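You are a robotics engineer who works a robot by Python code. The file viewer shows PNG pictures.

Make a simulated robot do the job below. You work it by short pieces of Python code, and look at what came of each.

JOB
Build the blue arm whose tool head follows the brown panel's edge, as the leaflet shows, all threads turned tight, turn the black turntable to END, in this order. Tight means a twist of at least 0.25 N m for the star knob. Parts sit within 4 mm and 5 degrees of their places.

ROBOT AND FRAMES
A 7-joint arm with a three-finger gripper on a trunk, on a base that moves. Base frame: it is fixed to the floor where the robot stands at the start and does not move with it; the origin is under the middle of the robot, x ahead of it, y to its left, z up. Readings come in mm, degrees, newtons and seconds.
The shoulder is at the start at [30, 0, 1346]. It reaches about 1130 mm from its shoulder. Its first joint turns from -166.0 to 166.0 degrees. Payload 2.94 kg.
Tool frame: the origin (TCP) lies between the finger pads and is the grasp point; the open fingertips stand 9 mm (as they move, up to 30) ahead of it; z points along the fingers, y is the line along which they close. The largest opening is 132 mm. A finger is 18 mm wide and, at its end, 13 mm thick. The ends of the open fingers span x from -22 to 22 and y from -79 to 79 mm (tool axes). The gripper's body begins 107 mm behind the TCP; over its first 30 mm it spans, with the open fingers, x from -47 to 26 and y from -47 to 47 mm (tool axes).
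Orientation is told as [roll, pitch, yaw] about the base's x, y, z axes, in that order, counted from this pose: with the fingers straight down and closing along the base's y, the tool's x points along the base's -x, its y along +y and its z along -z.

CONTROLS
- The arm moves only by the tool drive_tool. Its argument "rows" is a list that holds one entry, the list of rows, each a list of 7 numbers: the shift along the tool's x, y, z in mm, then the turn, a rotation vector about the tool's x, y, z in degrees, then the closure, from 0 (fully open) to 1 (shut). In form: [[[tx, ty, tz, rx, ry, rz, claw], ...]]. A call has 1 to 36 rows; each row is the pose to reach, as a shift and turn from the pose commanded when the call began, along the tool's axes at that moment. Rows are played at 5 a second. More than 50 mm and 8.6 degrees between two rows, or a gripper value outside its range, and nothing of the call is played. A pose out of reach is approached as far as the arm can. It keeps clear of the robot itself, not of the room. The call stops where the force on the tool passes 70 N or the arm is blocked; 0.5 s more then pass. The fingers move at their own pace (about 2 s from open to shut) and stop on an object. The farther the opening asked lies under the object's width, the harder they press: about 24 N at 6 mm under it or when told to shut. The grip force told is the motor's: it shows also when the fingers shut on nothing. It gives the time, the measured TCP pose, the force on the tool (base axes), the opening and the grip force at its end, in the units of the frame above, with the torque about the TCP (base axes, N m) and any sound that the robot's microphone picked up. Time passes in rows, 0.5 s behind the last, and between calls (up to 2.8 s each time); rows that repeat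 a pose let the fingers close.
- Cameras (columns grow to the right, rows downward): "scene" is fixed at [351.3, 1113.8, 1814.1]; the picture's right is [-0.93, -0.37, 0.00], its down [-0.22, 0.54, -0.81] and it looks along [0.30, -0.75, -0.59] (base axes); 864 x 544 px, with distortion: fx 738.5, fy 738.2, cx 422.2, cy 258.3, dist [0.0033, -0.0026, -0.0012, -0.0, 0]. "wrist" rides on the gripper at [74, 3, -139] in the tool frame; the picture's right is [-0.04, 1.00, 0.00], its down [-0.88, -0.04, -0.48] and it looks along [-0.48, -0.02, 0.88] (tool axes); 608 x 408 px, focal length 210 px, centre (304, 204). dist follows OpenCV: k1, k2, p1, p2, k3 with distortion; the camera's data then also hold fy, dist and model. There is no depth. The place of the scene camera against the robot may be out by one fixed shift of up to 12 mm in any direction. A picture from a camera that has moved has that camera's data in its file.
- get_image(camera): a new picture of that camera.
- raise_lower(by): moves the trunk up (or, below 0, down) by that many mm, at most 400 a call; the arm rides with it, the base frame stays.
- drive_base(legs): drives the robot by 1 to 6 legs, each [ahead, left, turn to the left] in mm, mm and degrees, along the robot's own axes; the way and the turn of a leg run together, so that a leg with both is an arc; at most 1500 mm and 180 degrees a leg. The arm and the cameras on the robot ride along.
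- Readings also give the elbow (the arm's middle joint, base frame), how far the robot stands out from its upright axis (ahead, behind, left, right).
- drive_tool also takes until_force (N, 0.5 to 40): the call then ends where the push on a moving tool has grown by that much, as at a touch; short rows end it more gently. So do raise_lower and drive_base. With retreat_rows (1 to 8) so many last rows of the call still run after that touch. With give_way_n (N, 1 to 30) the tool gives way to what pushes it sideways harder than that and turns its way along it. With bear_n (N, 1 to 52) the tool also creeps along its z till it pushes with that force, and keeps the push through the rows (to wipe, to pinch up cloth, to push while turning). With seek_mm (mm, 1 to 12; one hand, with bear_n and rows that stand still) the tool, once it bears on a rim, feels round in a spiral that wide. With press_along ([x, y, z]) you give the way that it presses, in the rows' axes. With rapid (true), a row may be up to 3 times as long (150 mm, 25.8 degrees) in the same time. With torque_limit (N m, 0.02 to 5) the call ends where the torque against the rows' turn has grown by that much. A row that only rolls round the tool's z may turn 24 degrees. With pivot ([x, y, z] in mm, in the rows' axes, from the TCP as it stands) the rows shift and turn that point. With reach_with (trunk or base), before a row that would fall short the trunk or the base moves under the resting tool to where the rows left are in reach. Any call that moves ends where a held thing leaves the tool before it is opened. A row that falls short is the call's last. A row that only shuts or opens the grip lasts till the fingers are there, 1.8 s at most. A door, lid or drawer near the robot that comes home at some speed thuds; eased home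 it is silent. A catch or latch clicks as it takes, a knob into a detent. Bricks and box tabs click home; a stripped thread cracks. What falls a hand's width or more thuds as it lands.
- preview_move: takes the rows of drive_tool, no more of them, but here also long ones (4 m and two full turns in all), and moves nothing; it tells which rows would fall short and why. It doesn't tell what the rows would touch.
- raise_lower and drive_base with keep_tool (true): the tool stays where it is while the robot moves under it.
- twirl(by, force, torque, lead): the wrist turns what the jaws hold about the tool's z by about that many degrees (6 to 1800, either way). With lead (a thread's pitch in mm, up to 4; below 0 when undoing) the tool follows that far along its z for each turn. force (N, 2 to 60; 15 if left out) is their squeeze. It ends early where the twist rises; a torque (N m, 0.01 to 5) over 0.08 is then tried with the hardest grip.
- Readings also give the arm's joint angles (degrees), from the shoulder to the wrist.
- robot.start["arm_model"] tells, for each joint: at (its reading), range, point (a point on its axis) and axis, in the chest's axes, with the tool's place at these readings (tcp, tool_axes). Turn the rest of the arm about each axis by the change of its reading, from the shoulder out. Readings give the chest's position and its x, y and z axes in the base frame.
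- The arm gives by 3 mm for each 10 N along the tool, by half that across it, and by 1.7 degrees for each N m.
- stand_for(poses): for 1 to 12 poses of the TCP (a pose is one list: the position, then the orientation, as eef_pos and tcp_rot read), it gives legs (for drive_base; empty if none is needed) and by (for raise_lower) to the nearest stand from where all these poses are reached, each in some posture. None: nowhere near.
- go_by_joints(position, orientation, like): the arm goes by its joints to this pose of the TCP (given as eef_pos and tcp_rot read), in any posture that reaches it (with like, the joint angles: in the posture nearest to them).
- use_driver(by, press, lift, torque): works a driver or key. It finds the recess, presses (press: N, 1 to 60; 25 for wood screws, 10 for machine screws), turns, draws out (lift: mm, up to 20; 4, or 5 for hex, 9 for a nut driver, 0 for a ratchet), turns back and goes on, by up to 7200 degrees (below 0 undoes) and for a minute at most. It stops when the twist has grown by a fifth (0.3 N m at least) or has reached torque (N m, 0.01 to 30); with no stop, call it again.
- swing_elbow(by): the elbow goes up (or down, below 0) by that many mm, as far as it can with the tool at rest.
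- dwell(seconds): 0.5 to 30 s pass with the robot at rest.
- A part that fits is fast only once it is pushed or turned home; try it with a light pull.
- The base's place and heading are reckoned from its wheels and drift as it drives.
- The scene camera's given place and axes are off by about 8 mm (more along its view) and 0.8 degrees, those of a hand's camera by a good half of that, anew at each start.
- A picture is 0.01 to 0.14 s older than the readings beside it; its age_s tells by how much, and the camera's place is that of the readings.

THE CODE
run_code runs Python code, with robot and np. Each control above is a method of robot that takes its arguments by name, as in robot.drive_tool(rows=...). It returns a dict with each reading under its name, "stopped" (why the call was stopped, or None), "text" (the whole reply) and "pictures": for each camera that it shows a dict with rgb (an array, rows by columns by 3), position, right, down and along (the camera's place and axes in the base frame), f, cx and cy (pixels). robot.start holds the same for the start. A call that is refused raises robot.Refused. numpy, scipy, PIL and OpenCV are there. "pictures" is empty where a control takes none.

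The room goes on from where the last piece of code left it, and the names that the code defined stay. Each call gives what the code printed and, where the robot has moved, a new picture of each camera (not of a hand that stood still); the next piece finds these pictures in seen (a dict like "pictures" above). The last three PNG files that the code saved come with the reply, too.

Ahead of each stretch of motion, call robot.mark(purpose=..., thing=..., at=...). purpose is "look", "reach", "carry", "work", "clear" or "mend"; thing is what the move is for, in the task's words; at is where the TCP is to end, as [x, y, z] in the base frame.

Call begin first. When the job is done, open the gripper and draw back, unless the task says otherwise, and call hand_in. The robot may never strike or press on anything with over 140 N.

Request:
begin()

```text
The code runs in /workdir/runs/start0.
time: 0.0
eef_pos: [370.4, -380.0, 1188.3]
tcp_rot: [0.0, 0.1, 0.0]
ft_force: [-0.6, 0.4, 0.2]
wrist_torque: [-0.01, 0.01, 0.0]
grip_width: 132.1
gripper_force: 0.0
joint angles: [48.3, 6.7, 28.7, 100.7, 0.1, 43.9, -48.4]
elbow: [155.8, -142.1, 1726.1]
trunk travel left (down, up): [-410.0, 130.0]
robot x, y, heading: [2.3, -1.0, -0.2]
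stands out: [436.0, 285.0, 270.0, 468.0]
chest position: [3.5, -2.3, 1344.5]
chest axes: [[1.0, 0.0, -0.003], [0.0, 1.0, 0.0018], [0.003, -0.0018, 1.0]]
at 0 s; pictures: scene, wrist
```

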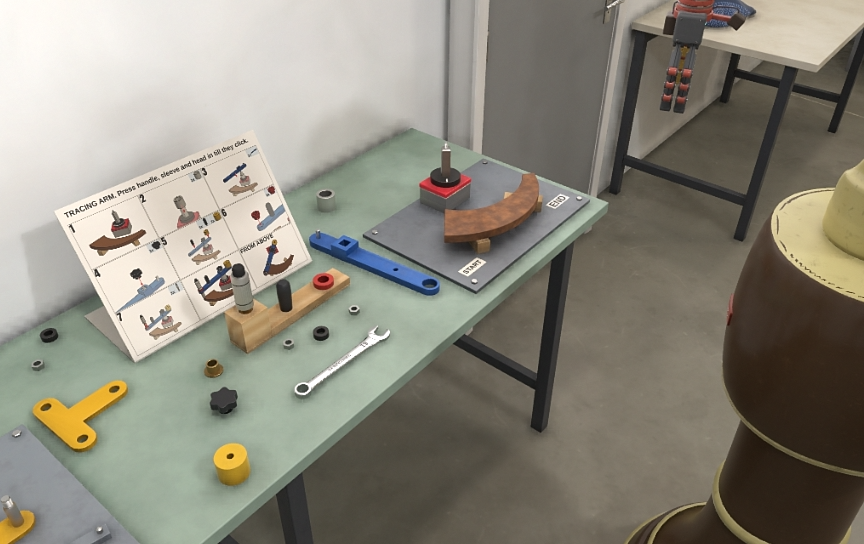

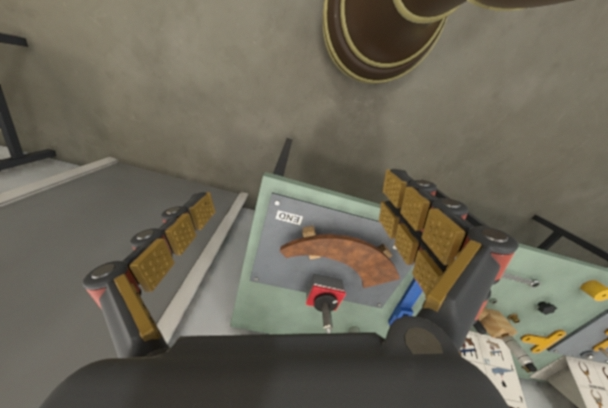

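```python
from PIL import Image
import cv2, json
s=robot.start
print(s.keys())
for k,v in s.items():
    if k not in('pictures','text'): print(k,v)
for c,p in s['pictures'].items():
    print(c,{k:v for k,v in p.items() if k!='rgb'})
im=s['pictures']['scene']['rgb']
def crop(im,x0,y0,x1,y1,k,name):
    Image.fromarray(im[y0:y1,x0:x1]).resize(((x1-x0)*k,(y1-y0)*k),Image.LANCZOS).save(name)
crop(im,40,120,330,370,5,'a.png')
crop(im,290,120,620,320,4,'b.png')
crop(im,0,240,420,544,3,'c.png')
```

```text
dict_keys(['stopped', 'text', 'time', 'eef_pos', 'tcp_rot', 'ft_force', 'wrist_torque', 'grip_width', 'gripper_force', 'joint angles', 'elbow', 'trunk travel left (down, up)', 'robot x, y, heading', 'stands out', 'chest position', 'chest axes', 'pictures', 'arm_model'])
stopped None
time 0.0
eef_pos [370.4, -380.0, 1188.3]
tcp_rot [0.0, 0.1, 0.0]
ft_force [-0.6, 0.4, 0.2]
wrist_torque [-0.01, 0.01, 0.0]
grip_width 132.1
gripper_force 0.0
joint angles [48.3, 6.7, 28.7, 100.7, 0.1, 43.9, -48.4]
elbow [155.8, -142.1, 1726.1]
trunk travel left (down, up) [-410.0, 130.0]
robot x, y, heading [2.3, -1.0, -0.2]
stands out [436.0, 285.0, 270.0, 468.0]
chest position [3.5, -2.3, 1344.5]
chest axes [[1.0, 0.0, -0.003], [0.0, 1.0, 0.0018], [0.003, -0.0018, 1.0]]
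arm_model {'at': [48.31, 6.66, 28.68, 100.68, 0.07, 43.88, -48.36], 'range': [[-164.0, 164.0], [-84.0, 118.0], [-26.0, 95.0], [2.0, 147.0], [-164.0, 164.0], [-115.0, 115.0], [-172.0, 172.0]], 'point': [[26.6, 2.0, -176.9], [26.0, 2.4, 1.1], [42.6, -16.6, 223.3], [150.7, -138.2, 382.2], [231.9, -229.2, 316.4], [362.1, -375.1, 115.1], [362.4, -375.3, 45.1]], 'axis': [[0.003, -0.0018, -1.0], [0.7467, 0.6652, 0.001], [0.7467, 0.6652, 0.001], [0.7467, 0.6652, 0.001], [0.464, -0.5198, -0.7173], [0.7473, 0.6645, 0.0019], [0.0048, -0.0025, -1.0]], 'slides': [False, False, False, False, False, False, False], 'tcp': [363.4, -375.8, -152.9], 'tool_axes': [[-1.0, 0.0, -0.0048], [0.0, 1.0, -0.0025], [0.0048, -0.0025, -1.0]]}
scene {'position': array([ 351.3, 1113.8, 1814.1]), 'right': array([-0.9287, -0.3709,  0.    ]), 'down': array([-0.217 ,  0.5435, -0.8109]), 'along': array([ 0.3008, -0.7531, -0.5852]), 'f': 738.5, 'cx': 422.2, 'cy': 258.3, 'fy': 738.2, 'dist': array([ 0.0033, -0.0026, -0.0012, -0.    ,  0.    ]), 'model': 'radial', 'age_s': 0.095}
wrist {'position': array([ 296.5, -376. , 1326.7]), 'right': array([0.0429, 0.9991, 0.0014]), 'down': array([ 0.8792, -0.0384,  0.4749]), 'along': array([ 0.4745, -0.0191, -0.8801]), 'f': 209.7, 'cx': 304.0, 'cy': 204.0, 'age_s': 0.079}
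at 0 s; pictures: a.png, b.png, c.png
```

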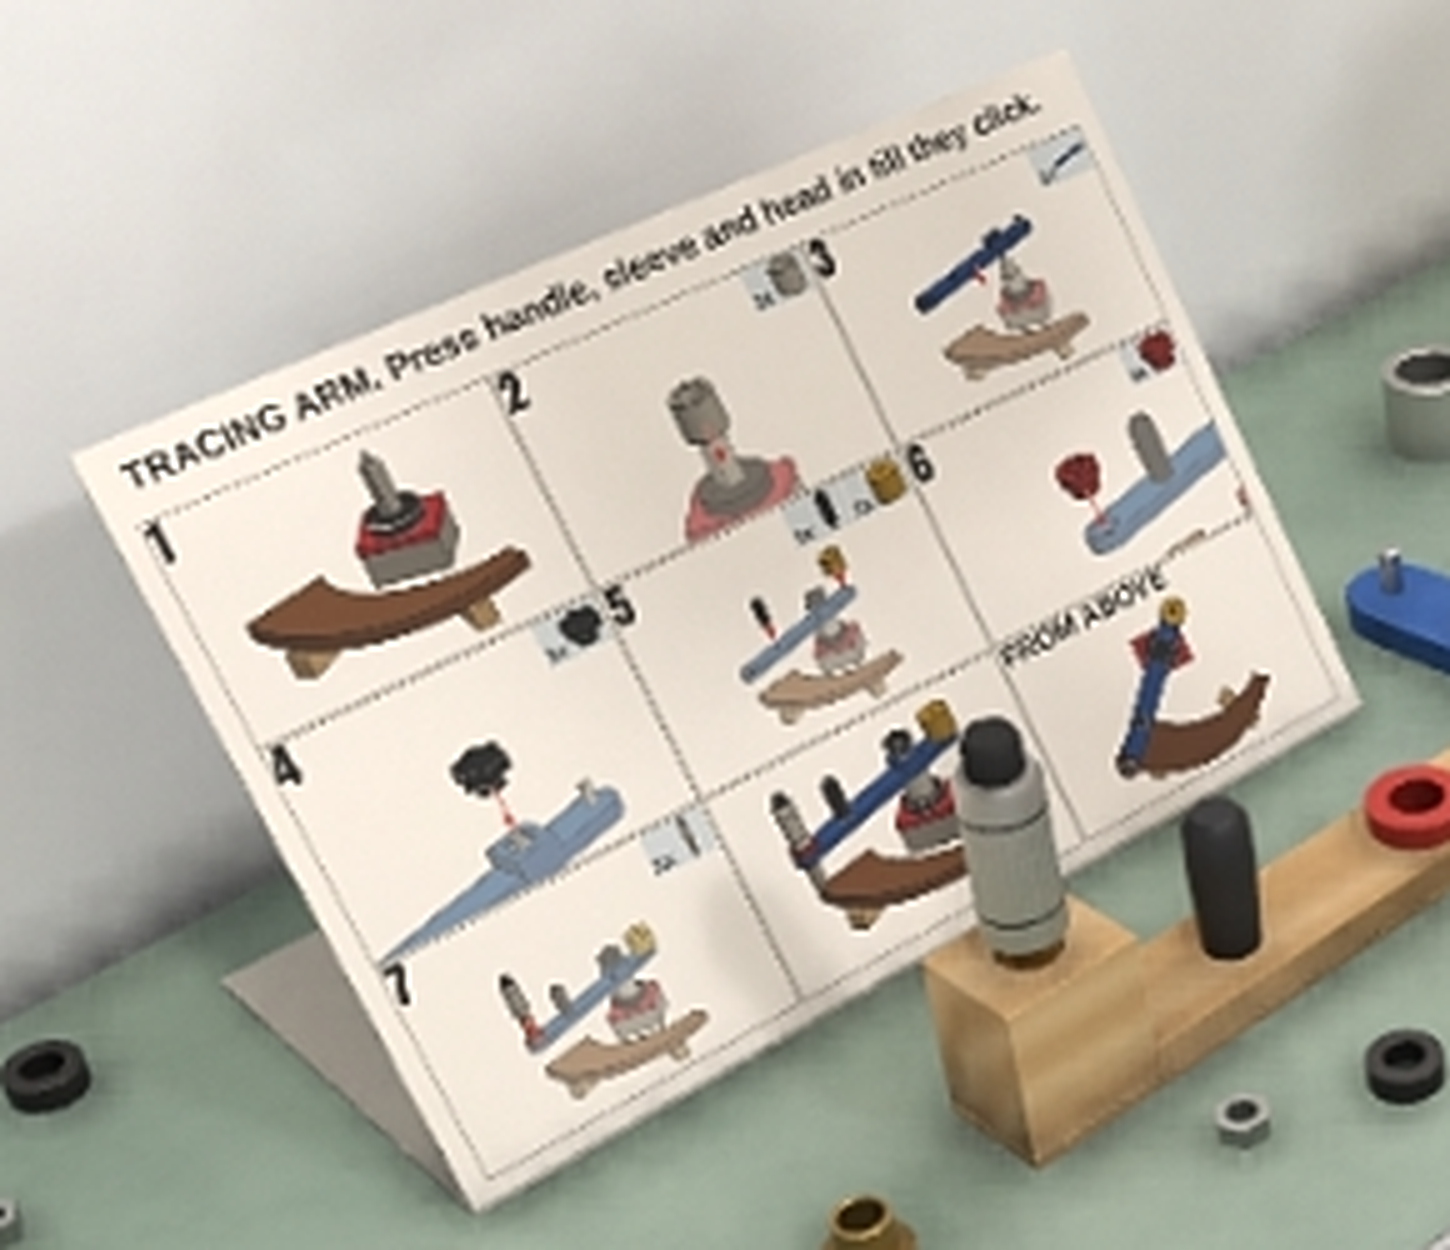

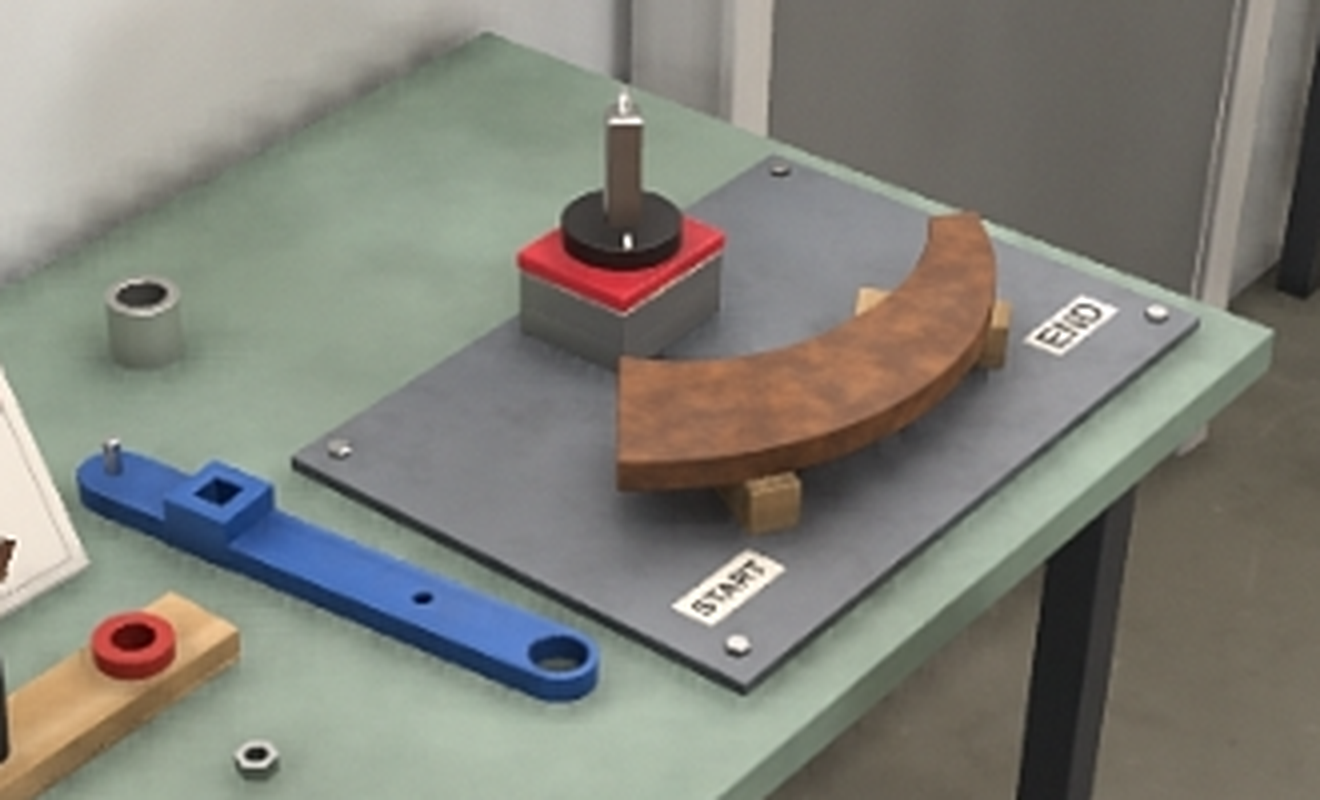

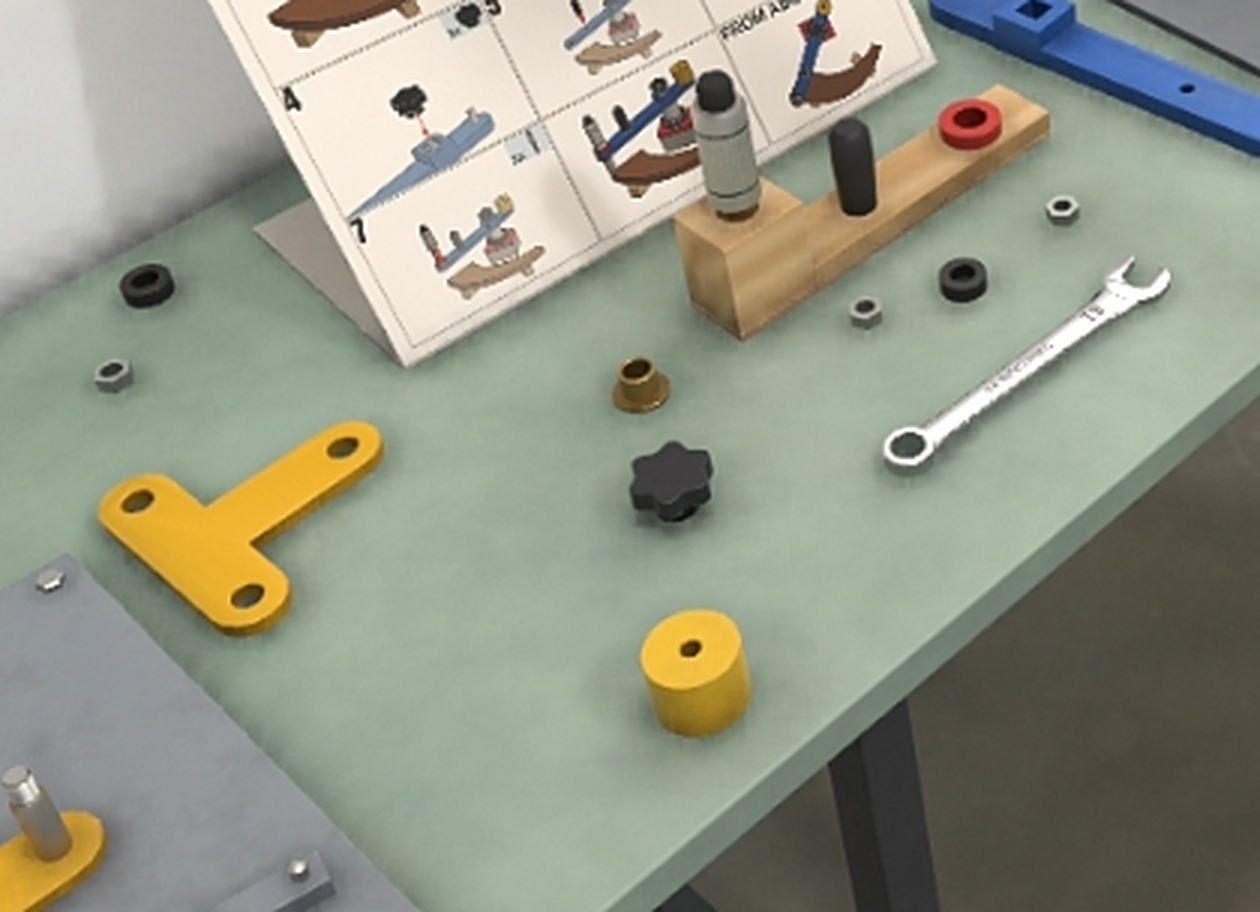

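```python
def grab(cam,n=6):
    acc=None
    for i in range(n):
        r=robot.get_image(camera=cam)
        p=r['pictures'][cam]
        acc=p['rgb'].astype(float) if acc is None else acc+p['rgb']
    p=dict(p); p['rgb']=np.clip(acc/n+.5,0,255).astype(np.uint8)
    return p
S0=grab('scene',10); W0=grab('wrist',10)
r=robot.get_image(camera='scene'); print(r['text'])
src=np.float32([[54.5,210.5],[253,129.5],[312,261],[136,362]])
H=cv2.getPerspectiveTransform(src,np.float32([[0,0],[1500,0],[1500,1100],[0,1100]]))
Image.fromarray(cv2.warpPerspective(S0['rgb'],H,(1500,1100),flags=cv2.INTER_CUBIC)).save('a.png')
crop(W0['rgb'],220,160,608,408,4,'b.png')
```

```text
taken
at 0 s; pictures: a.png, b.png
```

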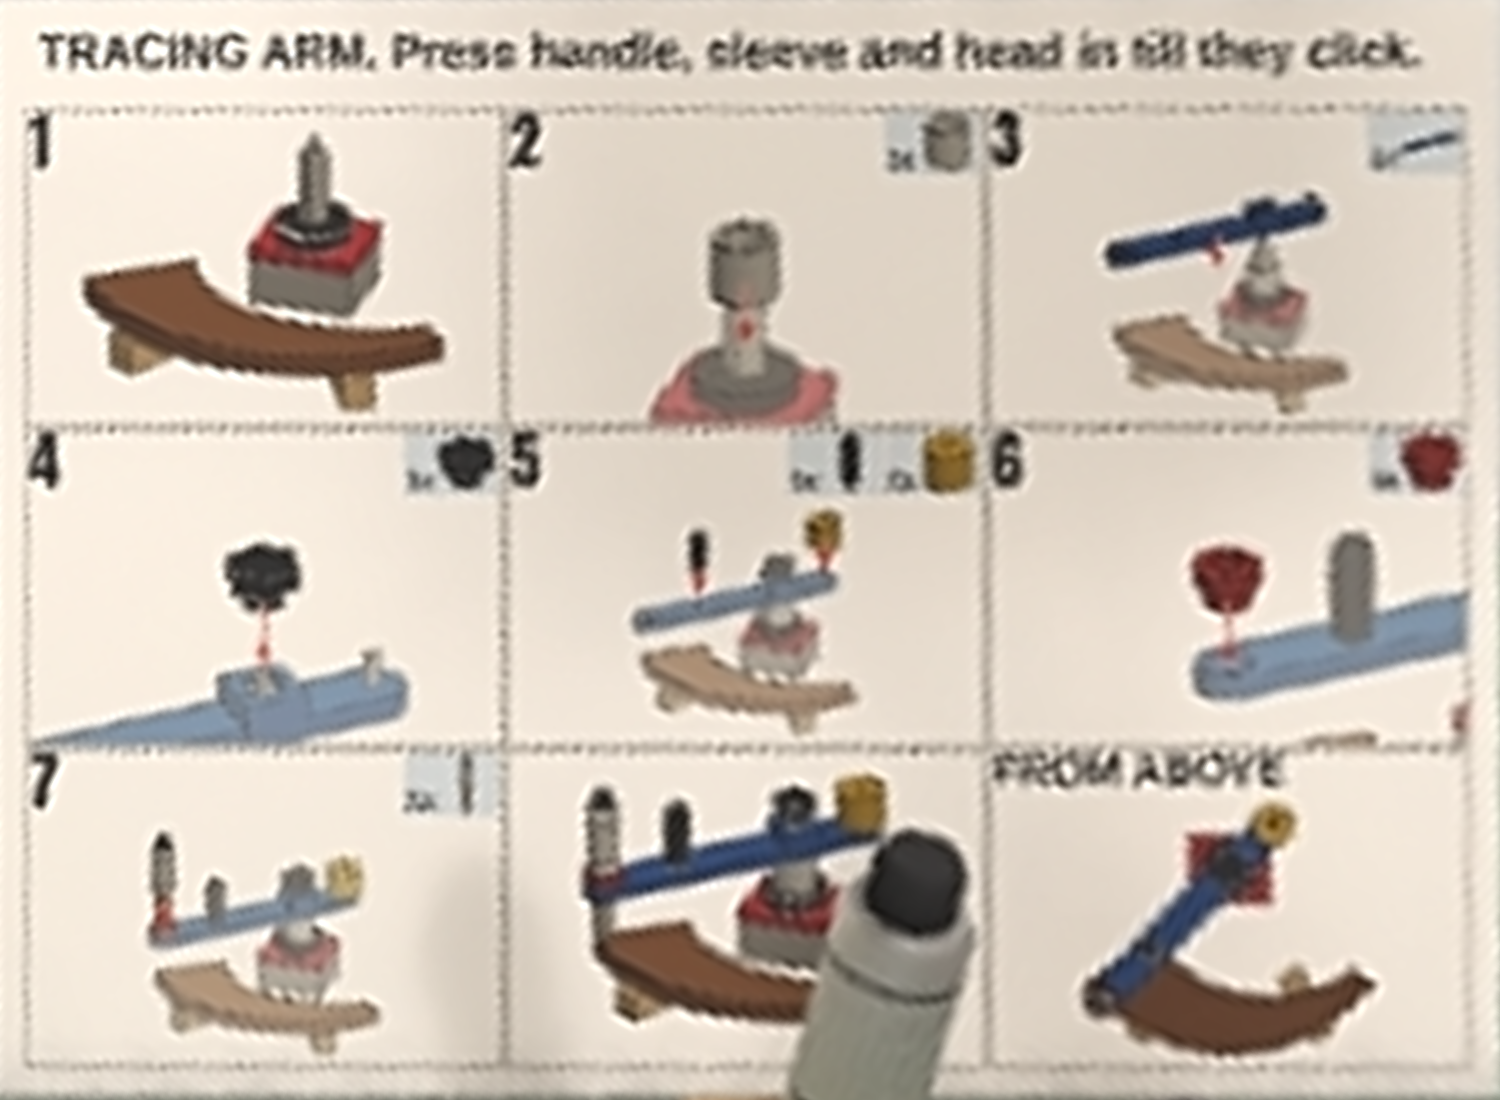

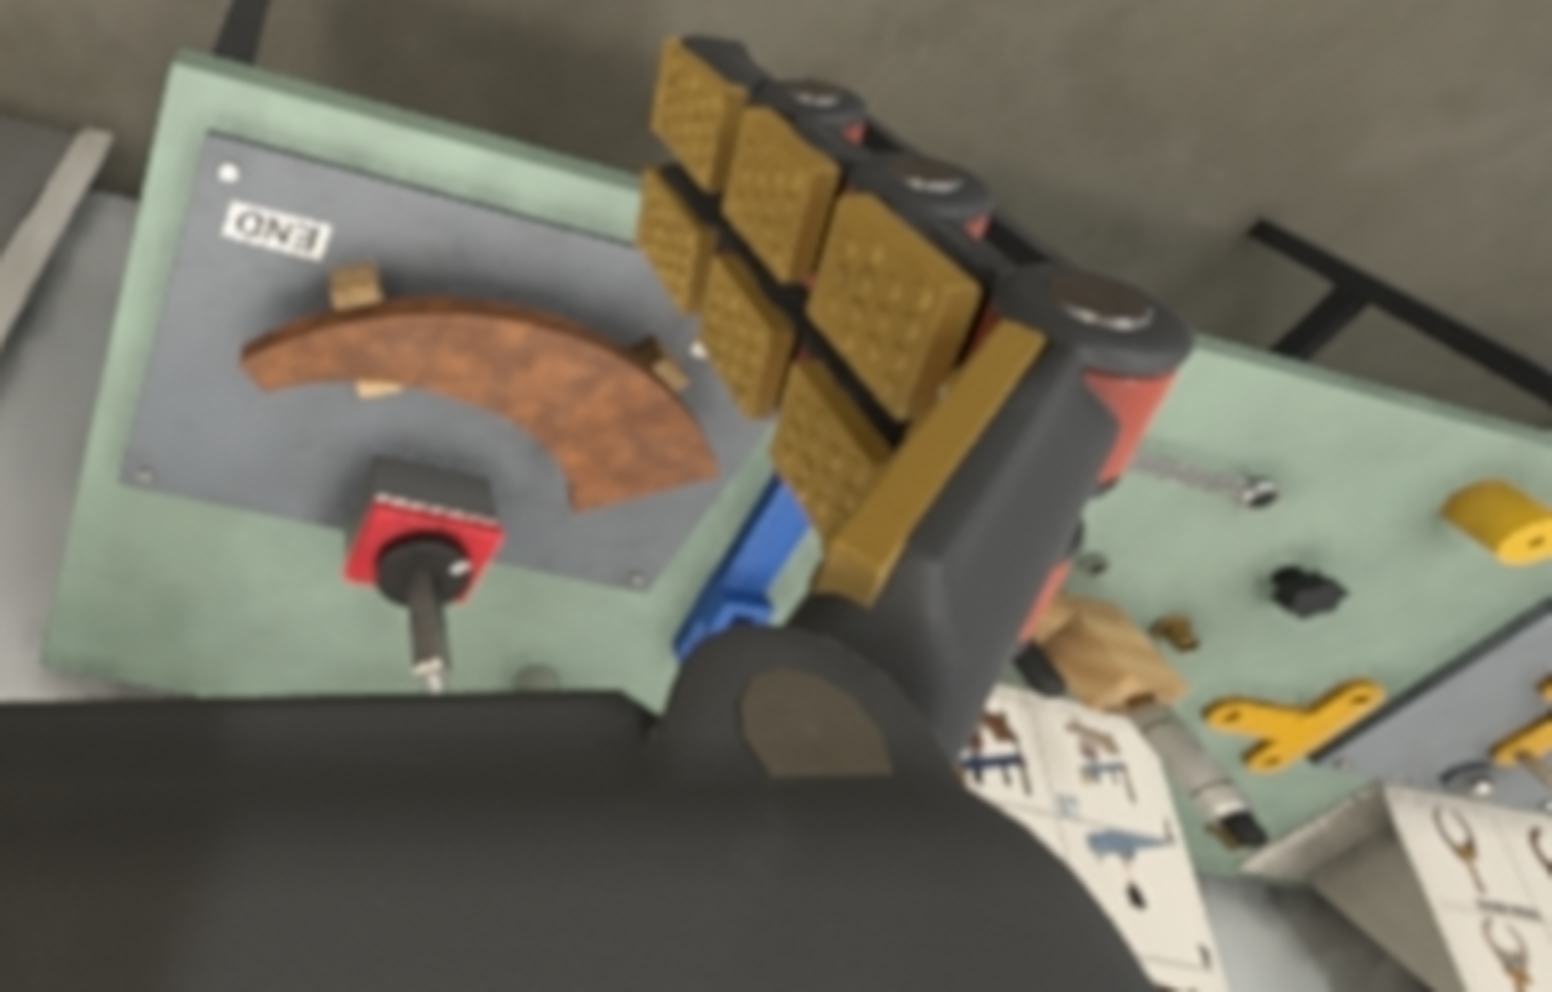

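```python
np.set_printoptions(precision=2,suppress=True,linewidth=160)
from scipy.spatial.transform import Rotation as Rot
from scipy.optimize import least_squares
def ray(p,u,v):
    x=(u-p['cx'])/p['f']; y=(v-p['cy'])/p.get('fy',p['f'])
    if 'dist' in p:
        K=np.array([[p['f'],0,p['cx']],[0,p['fy'],p['cy']],[0,0,1]])
        x,y=cv2.undistortPoints(np.array([[[u,v]]],float),K,np.array(p['dist']))[0,0]
    d=np.array(p['along'])+x*np.array(p['right'])+y*np.array(p['down'])
    return np.array(p['position'],float),d/np.linalg.norm(d)
def proj(p,X):
    X=np.atleast_2d(np.array(X,float))-p['position']
    z=X@p['along']; x=X@p['right']/z; y=X@p['down']/z
    if 'dist' in p:
        k1,k2,p1,p2,k3=p['dist']; r2=x*x+y*y; f=1+k1*r2+k2*r2*r2
        x,y=x*f+2*p1*x*y+p2*(r2+2*x*x), y*f+p1*(r2+2*y*y)+2*p2*x*y
    return np.c_[p['cx']+p['f']*x,p['cy']+p.get('fy',p['f'])*y]
def onz(p,u,v,z):
    o,d=ray(p,u,v); return o+d*(z-o[2])/d[2]
def tri(*obs):
    A=np.zeros((3,3));b=np.zeros(3);R=[]
    for p,u,v in obs:
        o,d=ray(p,u,v); M=np.eye(3)-np.outer(d,d); A+=M;b+=M@o;R.append((o,M))
    X=np.linalg.solve(A,b)
    return X,[round(float(np.linalg.norm(M@(X-o))),1) for o,M in R]
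sb=lambda X,Y:(S0,290+X/4,120+Y/4)
sc=lambda X,Y:(S0,X/3,240+Y/3)
wb=lambda X,Y:(W0,220+X/4,160+Y/4)
P={'bEND':(sb(1157,313),wb(228,173)),'bBR':(sb(780,168),wb(144,473)),'bBL':(sb(339,448),wb(637,578)),'bST':(sb(738,643),wb(699,350)),
'tc':(sb(1273,330),wb(175,65)),'p1':(sb(619,357),wb(575,513)),'p2':(sb(617,461),wb(719,474)),'p3':(sb(929,217),wb(268,391)),'p4':(sb(977,213),wb(241,361)),
'yel':(sc(690,648),wb(1535,542)),'ring':(sc(908,446),wb(1260,492)),'mark':(sb(627,241),wb(459,568)),'T1':(sc(343,446),wb(1230,716)),'T2':(sc(247,596),wb(1362,697))}
for k,v in P.items(): print(k,*tri(*v))
```

```text
bEND [ 554.16 -455.89  874.  ] [16.7, 16.7]
bBR [ 829.7  -556.33  861.56] [18.5, 18.5]
bBL [ 964.63 -146.93  864.69] [13.5, 13.5]
bST [ 722.24 -118.75  830.62] [2.6, 2.6]
tc [ 485.55 -480.26  865.38] [16.9, 16.9]
p1 [ 823.03 -225.4   912.76] [14.3, 14.3]
p2 [ 786.89 -127.01  912.91] [14.2, 14.2]
p3 [ 698.89 -441.51  913.79] [17.6, 17.6]
p4 [ 672.37 -456.86  914.18] [17.8, 17.8]
yel [900.74 530.82 892.68] [5.9, 5.9]
ring [879.33 340.75 861.65] [10.5, 10.5]
mark [ 851.58 -312.63  934.76] [14.7, 14.7]
T1 [1193.01  461.28  860.72] [6.4, 6.4]
T2 [1164.14  571.42  861.54] [6.1, 6.1]
at 0 s; pictures: none, as the robot has not moved
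```

```python
from PIL import ImageDraw
def view(p,x0,y0,x1,y1,k,name,pts=None,lines=None,grid=0,gamma=1):
    a=p['rgb'][y0:y1,x0:x1]
    if gamma!=1: a=(255*(a/255.)**gamma).astype(np.uint8)
    I=Image.fromarray(a).resize(((x1-x0)*k,(y1-y0)*k),Image.BICUBIC)
    D=ImageDraw.Draw(I)
    if grid:
        for x in range((x0//grid+1)*grid,x1,grid):
            D.line([((x-x0)*k,0),((x-x0)*k,8)],fill=(255,0,255)); D.text(((x-x0)*k+2,8),str(x),fill=(255,0,255))
        for y in range((y0//grid+1)*grid,y1,grid):
            D.line([(0,(y-y0)*k),(8,(y-y0)*k)],fill=(255,0,255)); D.text((10,(y-y0)*k-5),str(y),fill=(255,0,255))
    if pts is not None:
        for u,v in proj(p,pts):
            X,Y=(u-x0)*k,(v-y0)*k
            D.line([(X-5,Y),(X+5,Y)],fill=(0,255,255)); D.line([(X,Y-5),(X,Y+5)],fill=(0,255,255))
    if lines is not None:
        for L in lines:
            q=(proj(p,L)-[x0,y0])*k
            D.line([tuple(a) for a in q],fill=(255,0,255))
    I.save(name)
T=np.array(s['eef_pos'])
view(S0,640,0,760,130,8,'a.png',pts=[T+[x,y,-9] for x,y in[(22,79),(-22,79),(22,66),(-22,66),(9,-66),(-9,-66)]],grid=10)
view(S0,400,130,490,220,12,'b.png',grid=10)
for k,(u,v,z) in dict(spacer=(326,205.5,860),armpin=(318,237.5,876),hub=(344.5,242.7,886),hh=(395.7,269.5,876),end=(429.5,283.7,876),knob=(224,399,890),yel=(230,456,905),head=(238.5,268,1010),handle=(283,283,955),sleeve=(323.5,279.5,900),post=(446,178,930),e1=(608,202.5,860),e2=(200,544,860),l1=(136,362,860),l2=(312,261,860)).items():
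    X=onz(S0,u,v,z); print(k,X, 'a,d',round(X[:2]@[.313,.95]),round(X[:2]@[.95,-.313]))
```

```text
spacer [1142.57 -231.92  860.  ] a,d 137 1158
armpin [1081.81  -80.68  876.  ] a,d 262 1053
hub [1009.84  -71.59  886.  ] a,d 248 982
hh [870.72 -34.74 876.  ] a,d 240 838
end [786.08 -15.5  876.  ] a,d 231 752
knob [986.64 427.02 890.  ] a,d 714 804
yel [900.   535.11 905.  ] a,d 790 688
head [1064.98  231.76 1010.  ] a,d 554 939
handle [1008.67  180.88  955.  ] a,d 488 902
sleeve [980.25  80.42 900.  ] a,d 383 906
post [ 875.1  -352.16  930.  ] a,d -61 942
e1 [ 503.55 -501.99  860.  ] a,d -319 635
e2 [877.74 656.67 860.  ] a,d 899 628
l1 [1211.08  386.64  860.  ] a,d 746 1030
l2 [1062.71  -14.79  860.  ] a,d 319 1014
at 0 s; pictures: a.png, b.png
```

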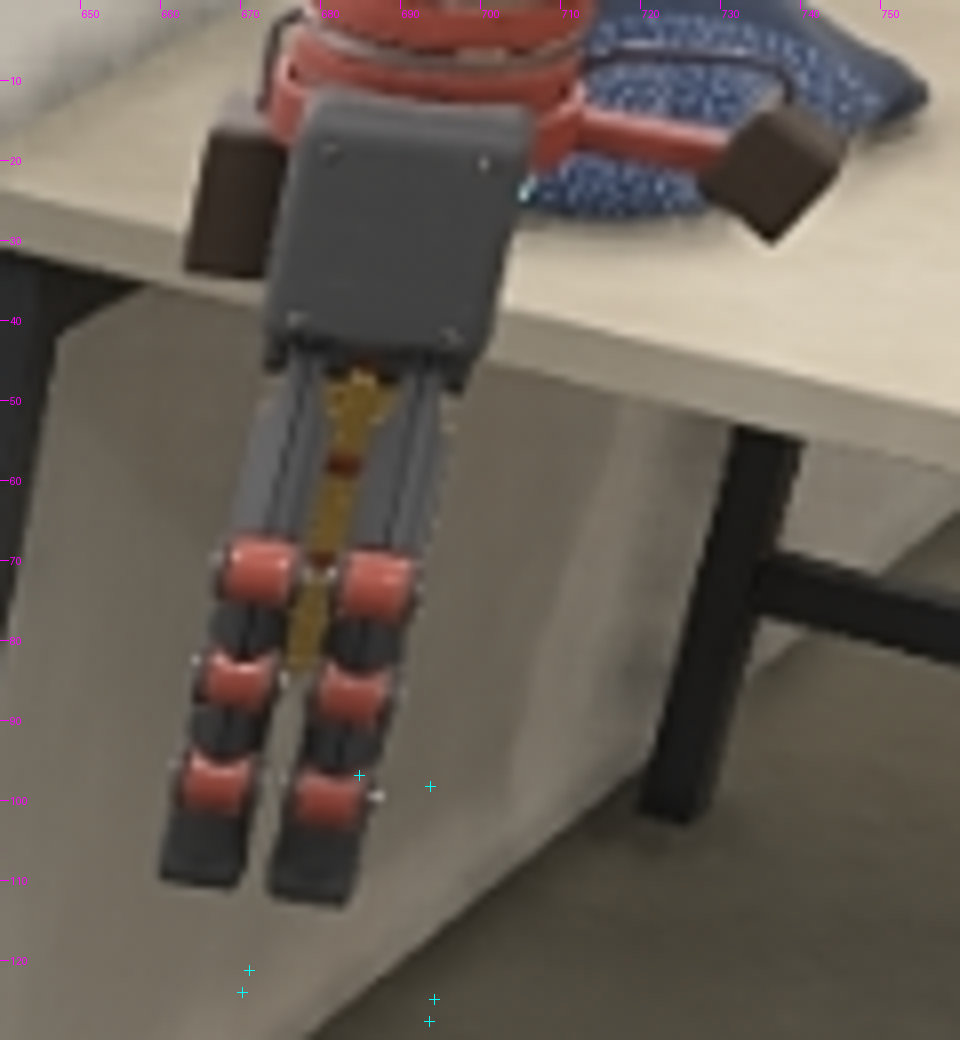

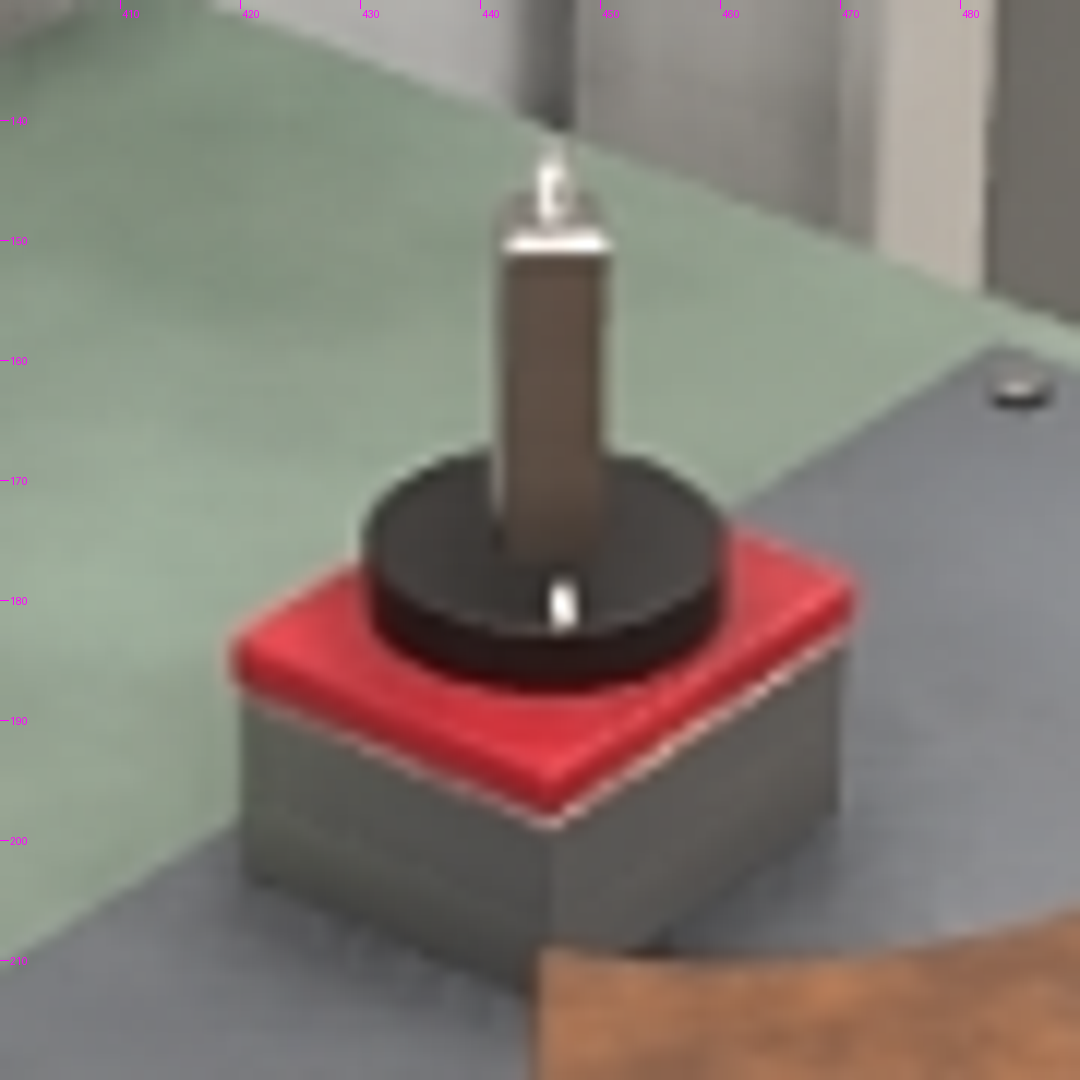

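```python
R0=np.diag([-1.,1,-1])
def Rtool(rpy): return Rot.from_euler('xyz',rpy,degrees=True).as_matrix()@R0
def corr(p,c):
    q=dict(p); M=np.array([p['right'],p['down'],p['along']],float).T
    U,_,Vt=np.linalg.svd(M); M=U@Vt
    q['position']=np.array(p['position'])+M@c[:3]
    M2=M@Rot.from_rotvec(np.radians(c[3:6])).as_matrix()
    q['right'],q['down'],q['along']=M2.T
    return q
P.pop('bST',None)
names=list(P)
def res(x):
    cs,cw=x[:6],x[6:12]; X=x[12:].reshape(-1,3)
    S=corr(S0,cs);W=corr(W0,cw); r=[]
    for i,k in enumerate(names):
        r+=list((proj(S,X[i])[0]-P[k][0][1:])/.5)+list((proj(W,X[i])[0]-P[k][1][1:])/.5)
    r+=list((proj(S,T+[22,79,-9])[0]-[659.7,110.3])/1)+list((proj(S,T+[-22,79,-9])[0]-[683.5,113.5])/1)
    z=dict(zip(names,X[:,2]))
    r+=[z['bEND']-z['bBR'],z['bEND']-z['bBL'],z['p1']-z['p2'],z['p1']-z['p3'],z['p1']-z['p4'],z['T1']-z['T2'],(z['T1']-z['tc']-6)/3]
    r+=list(cs/[8,8,10,.6,.6,.6])+list(cw/[3,3,3,.3,.3,.3])
    return np.array(r)
x0=np.r_[np.zeros(12),np.concatenate([tri(*P[k])[0] for k in names])]
o=least_squares(res,x0); print(o.cost,o.x[:12]); 
for k,X in zip(names,o.x[12:].reshape(-1,3)): print(k,X)
cs=o.x[:6]; SC=corr(S0,cs); zt=o.x[12:].reshape(-1,3)[names.index('tc'),2]
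for k,(u,v,z) in dict(spacer=(326,205.5,860),armpin=(318,237.5,876),hub=(344.5,242.7,886),hh=(395.7,269.5,876),end=(429.5,283.7,876),knob=(224,399,890),yel=(230,456,905),head=(238.5,268,1010),handle=(283,283,955),sleeve=(323.5,279.5,900),post=(445.7,175,930),e1=(608,202.5,860),e2=(200,544,860),l1=(136,362,860),l2=(312,261,860)).items():
    X=onz(SC,u,v,z-860+zt); print(k,X, 'a,d',round(X[:2]@[.313,.95]),round(X[:2]@[.95,-.313]))
for u,v in [(540,431)]: print('leg',onz(SC,u,v,0))
```

```text
6.866476035579208 [ 3.46  6.91 -0.31 -0.61  0.53  0.58  0.29 -0.74  0.6   0.13 -0.25 -0.17]
bEND [ 543.24 -457.1   853.67]
bBR [ 810.97 -550.96  853.28]
bBL [ 950.67 -146.72  853.71]
tc [ 474.68 -483.55  841.62]
p1 [ 809.25 -224.24  901.33]
p2 [ 774.87 -125.83  901.14]
p3 [ 684.59 -439.28  901.42]
p4 [ 658.39 -454.74  901.33]
yel [893.88 532.64 880.44]
ring [872.3  341.86 849.58]
mark [ 835.48 -310.83  924.67]
T1 [1184.45  459.74  849.44]
T2 [1157.79  570.17  849.74]
spacer [1116.24 -225.31  841.62] a,d 135 1131
armpin [1058.96  -76.    857.62] a,d 259 1030
hub [987.34 -66.29 867.62] a,d 246 959
hh [849.14 -28.23 857.62] a,d 239 816
end [764.93  -8.24 857.62] a,d 232 729
knob [974.52 428.03 871.62] a,d 712 792
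yel [889.74 536.78 886.62] a,d 788 677
head [1049.34  231.26  991.62] a,d 548 924
handle [991.63 182.29 936.62] a,d 484 885
sleeve [960.95  83.92 881.62] a,d 381 887
post [ 852.84 -353.71  911.62] a,d -69 921
e1 [ 475.2  -482.56  841.62] a,d -310 602
e2 [869.51 659.38 841.62] a,d 899 620
l1 [1198.69  385.44  841.62] a,d 741 1018
l2 [1041.3   -10.64  841.62] a,d 316 993
leg [ 558.27 -449.91    0.  ]
at 0 s; pictures: none, as the robot has not moved
```

```python
for u,v in [(723,340),(738,420),(712,495),(750,235),(625,544)]:
    o_,d=ray(SC,u,v); t=-(o_[:2]@d[:2])/(d[:2]@d[:2]); X=o_+t*d; print(X,np.linalg.norm(X[:2]))
poses=[[1112,-222,865,0,0,-30],[1112,-222,1050,0,0,-30],[853,-354,1100,0,0,-68],[853,-354,930,0,0,-68],[890,535,865,0,0,0],[1049,231,1120,0,0,-18],[763,-140,1170,0,0,-18],[732,-430,1000,0,0,0],[975,428,865,0,0,0]]
r=robot.stand_for(poses=poses); print(r)
am=s['arm_model']
def fk(q):
    pts=[np.array(p,float) for p in am['point']]+[np.array(am['tcp'],float)]
    ax=[np.array(a,float)/np.linalg.norm(a) for a in am['axis']]; Rt=np.array(am['tool_axes'],float).T
    for i in range(7):
        R=Rot.from_rotvec(ax[i]*np.radians(q[i]-am['at'][i])).as_matrix()
        for j in range(i+1,8): pts[j]=pts[i]+R@(pts[j]-pts[i])
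        for j in range(i+1,7): ax[j]=R@ax[j]
        Rt=R@Rt
    return pts,Rt
pts,_=fk(am['at']); print([round(np.linalg.norm(pts[i+1]-pts[i])) for i in range(7)])
```

```text
[191.06 -25.99 872.56] 192.81669948019015
[119.82 -23.82 683.83] 122.16426392278576
[116.13 -23.47 444.65] 118.47675010806485
[ 201.59  -25.58 1106.56] 203.2038915657622
[260.19 -19.76 184.26] 260.9398496726793
{'stopped': None, 'text': 'legs: [[450.0, 0.0, 0.0]]\nby: 0.0', 'legs': [[450.0, 0.0, 0.0]], 'by': 0.0, 'pictures': {}}
[178, 224, 227, 139, 281, 70, 198]
at 0 s; pictures: scene, wrist
```

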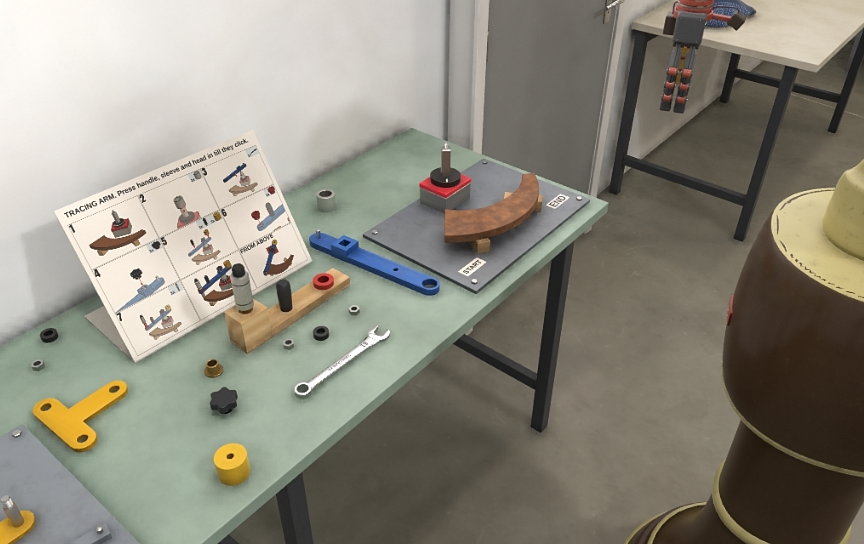

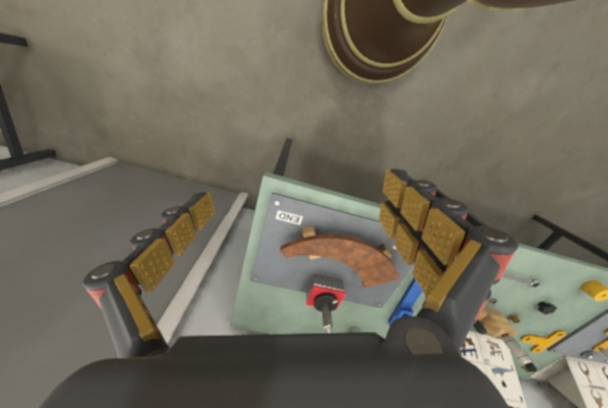

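```python
ST={}
def upd(r,pr=True):
    global ST
    ST=r
    if pr:
        print('t',r['time'],'pos',r['eef_pos'],'rot',r['tcp_rot'],'F',r['ft_force'],'M',r['wrist_torque'],'w',r['grip_width'],'gf',r['gripper_force'],'stop',r['stopped'])
        known=('time','eef_pos','tcp_rot','ft_force','wrist_torque','grip_width','gripper_force','joint angles','elbow','trunk travel','robot x','stands out','chest')
        for l in r['text'].split('\n'):
            if not l.startswith(known): print('   >',l)
    return r
robot.mark(purpose='reach',thing='grey spacer',at=[1112,-222,868])
r=upd(robot.drive_base(legs=[[398,112,0]])); print(r['text'])
```

```text
t 3.8 pos [770.4, -273.4, 1187.4] rot [0.1, 0.0, -0.2] F [0.2, -0.2, 0.2] M [0.01, 0.01, -0.03] w 132.1 gf 0.1 stop None
time: 3.8
eef_pos: [770.4, -273.4, 1187.4]
tcp_rot: [0.1, 0.0, -0.2]
ft_force: [0.2, -0.2, 0.2]
wrist_torque: [0.01, 0.01, -0.03]
grip_width: 132.1
gripper_force: 0.1
joint angles: [48.4, 6.6, 28.7, 100.7, 0.1, 43.9, -48.5]
elbow: [557.6, -31.8, 1727.4]
trunk travel left (down, up): [-410.0, 130.0]
robot x, y, heading: [400.8, 109.4, -0.2]
stands out: [434.0, 302.0, 272.0, 469.0]
chest position: [405.6, 107.1, 1345.0]
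chest axes: [[1.0, -0.0031, -0.0025], [0.0031, 1.0, 0.0018], [0.0025, -0.0018, 1.0]]
at 4 s; pictures: scene, wrist
```

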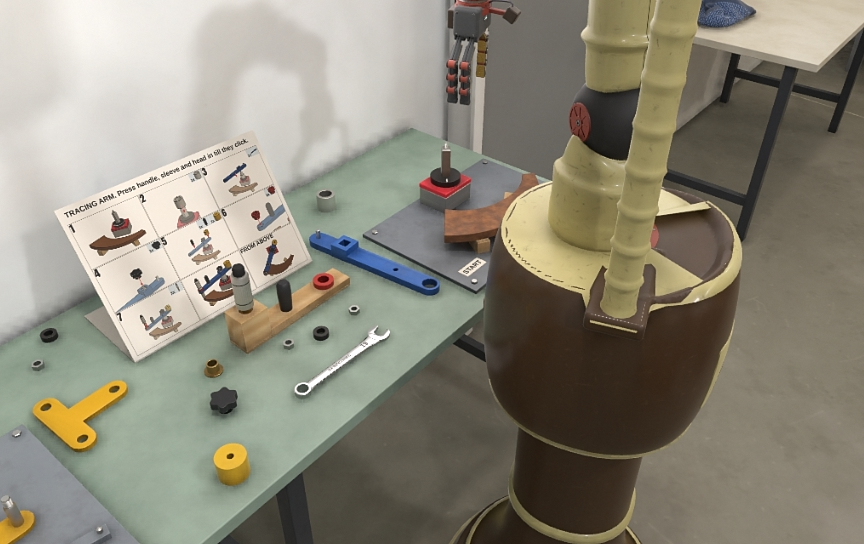

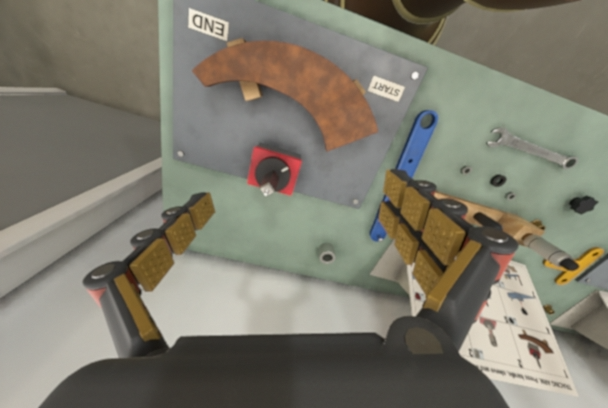

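```python
V={}
def snap(name,n=5,scene=True):
    w=grab('wrist',n); w['tcp']=np.array(ST['eef_pos']); w['R']=Rtool(ST['tcp_rot']); w['grip']=ST['grip_width']
    V['w'+name]=w
    if scene:
        q=grab('scene',n); q['tcp']=w['tcp']; q['R']=w['R']; V['s'+name]=q
    return w
snap('1')
view(V['w1'],160,0,460,280,5,'a.png',grid=20)
view(V['w1'],400,90,608,408,5,'b.png',grid=20)
view(V['s1'],430,0,530,120,8,'c.png',grid=10)
```

```text
at 4 s; pictures: a.png, b.png, c.png
```

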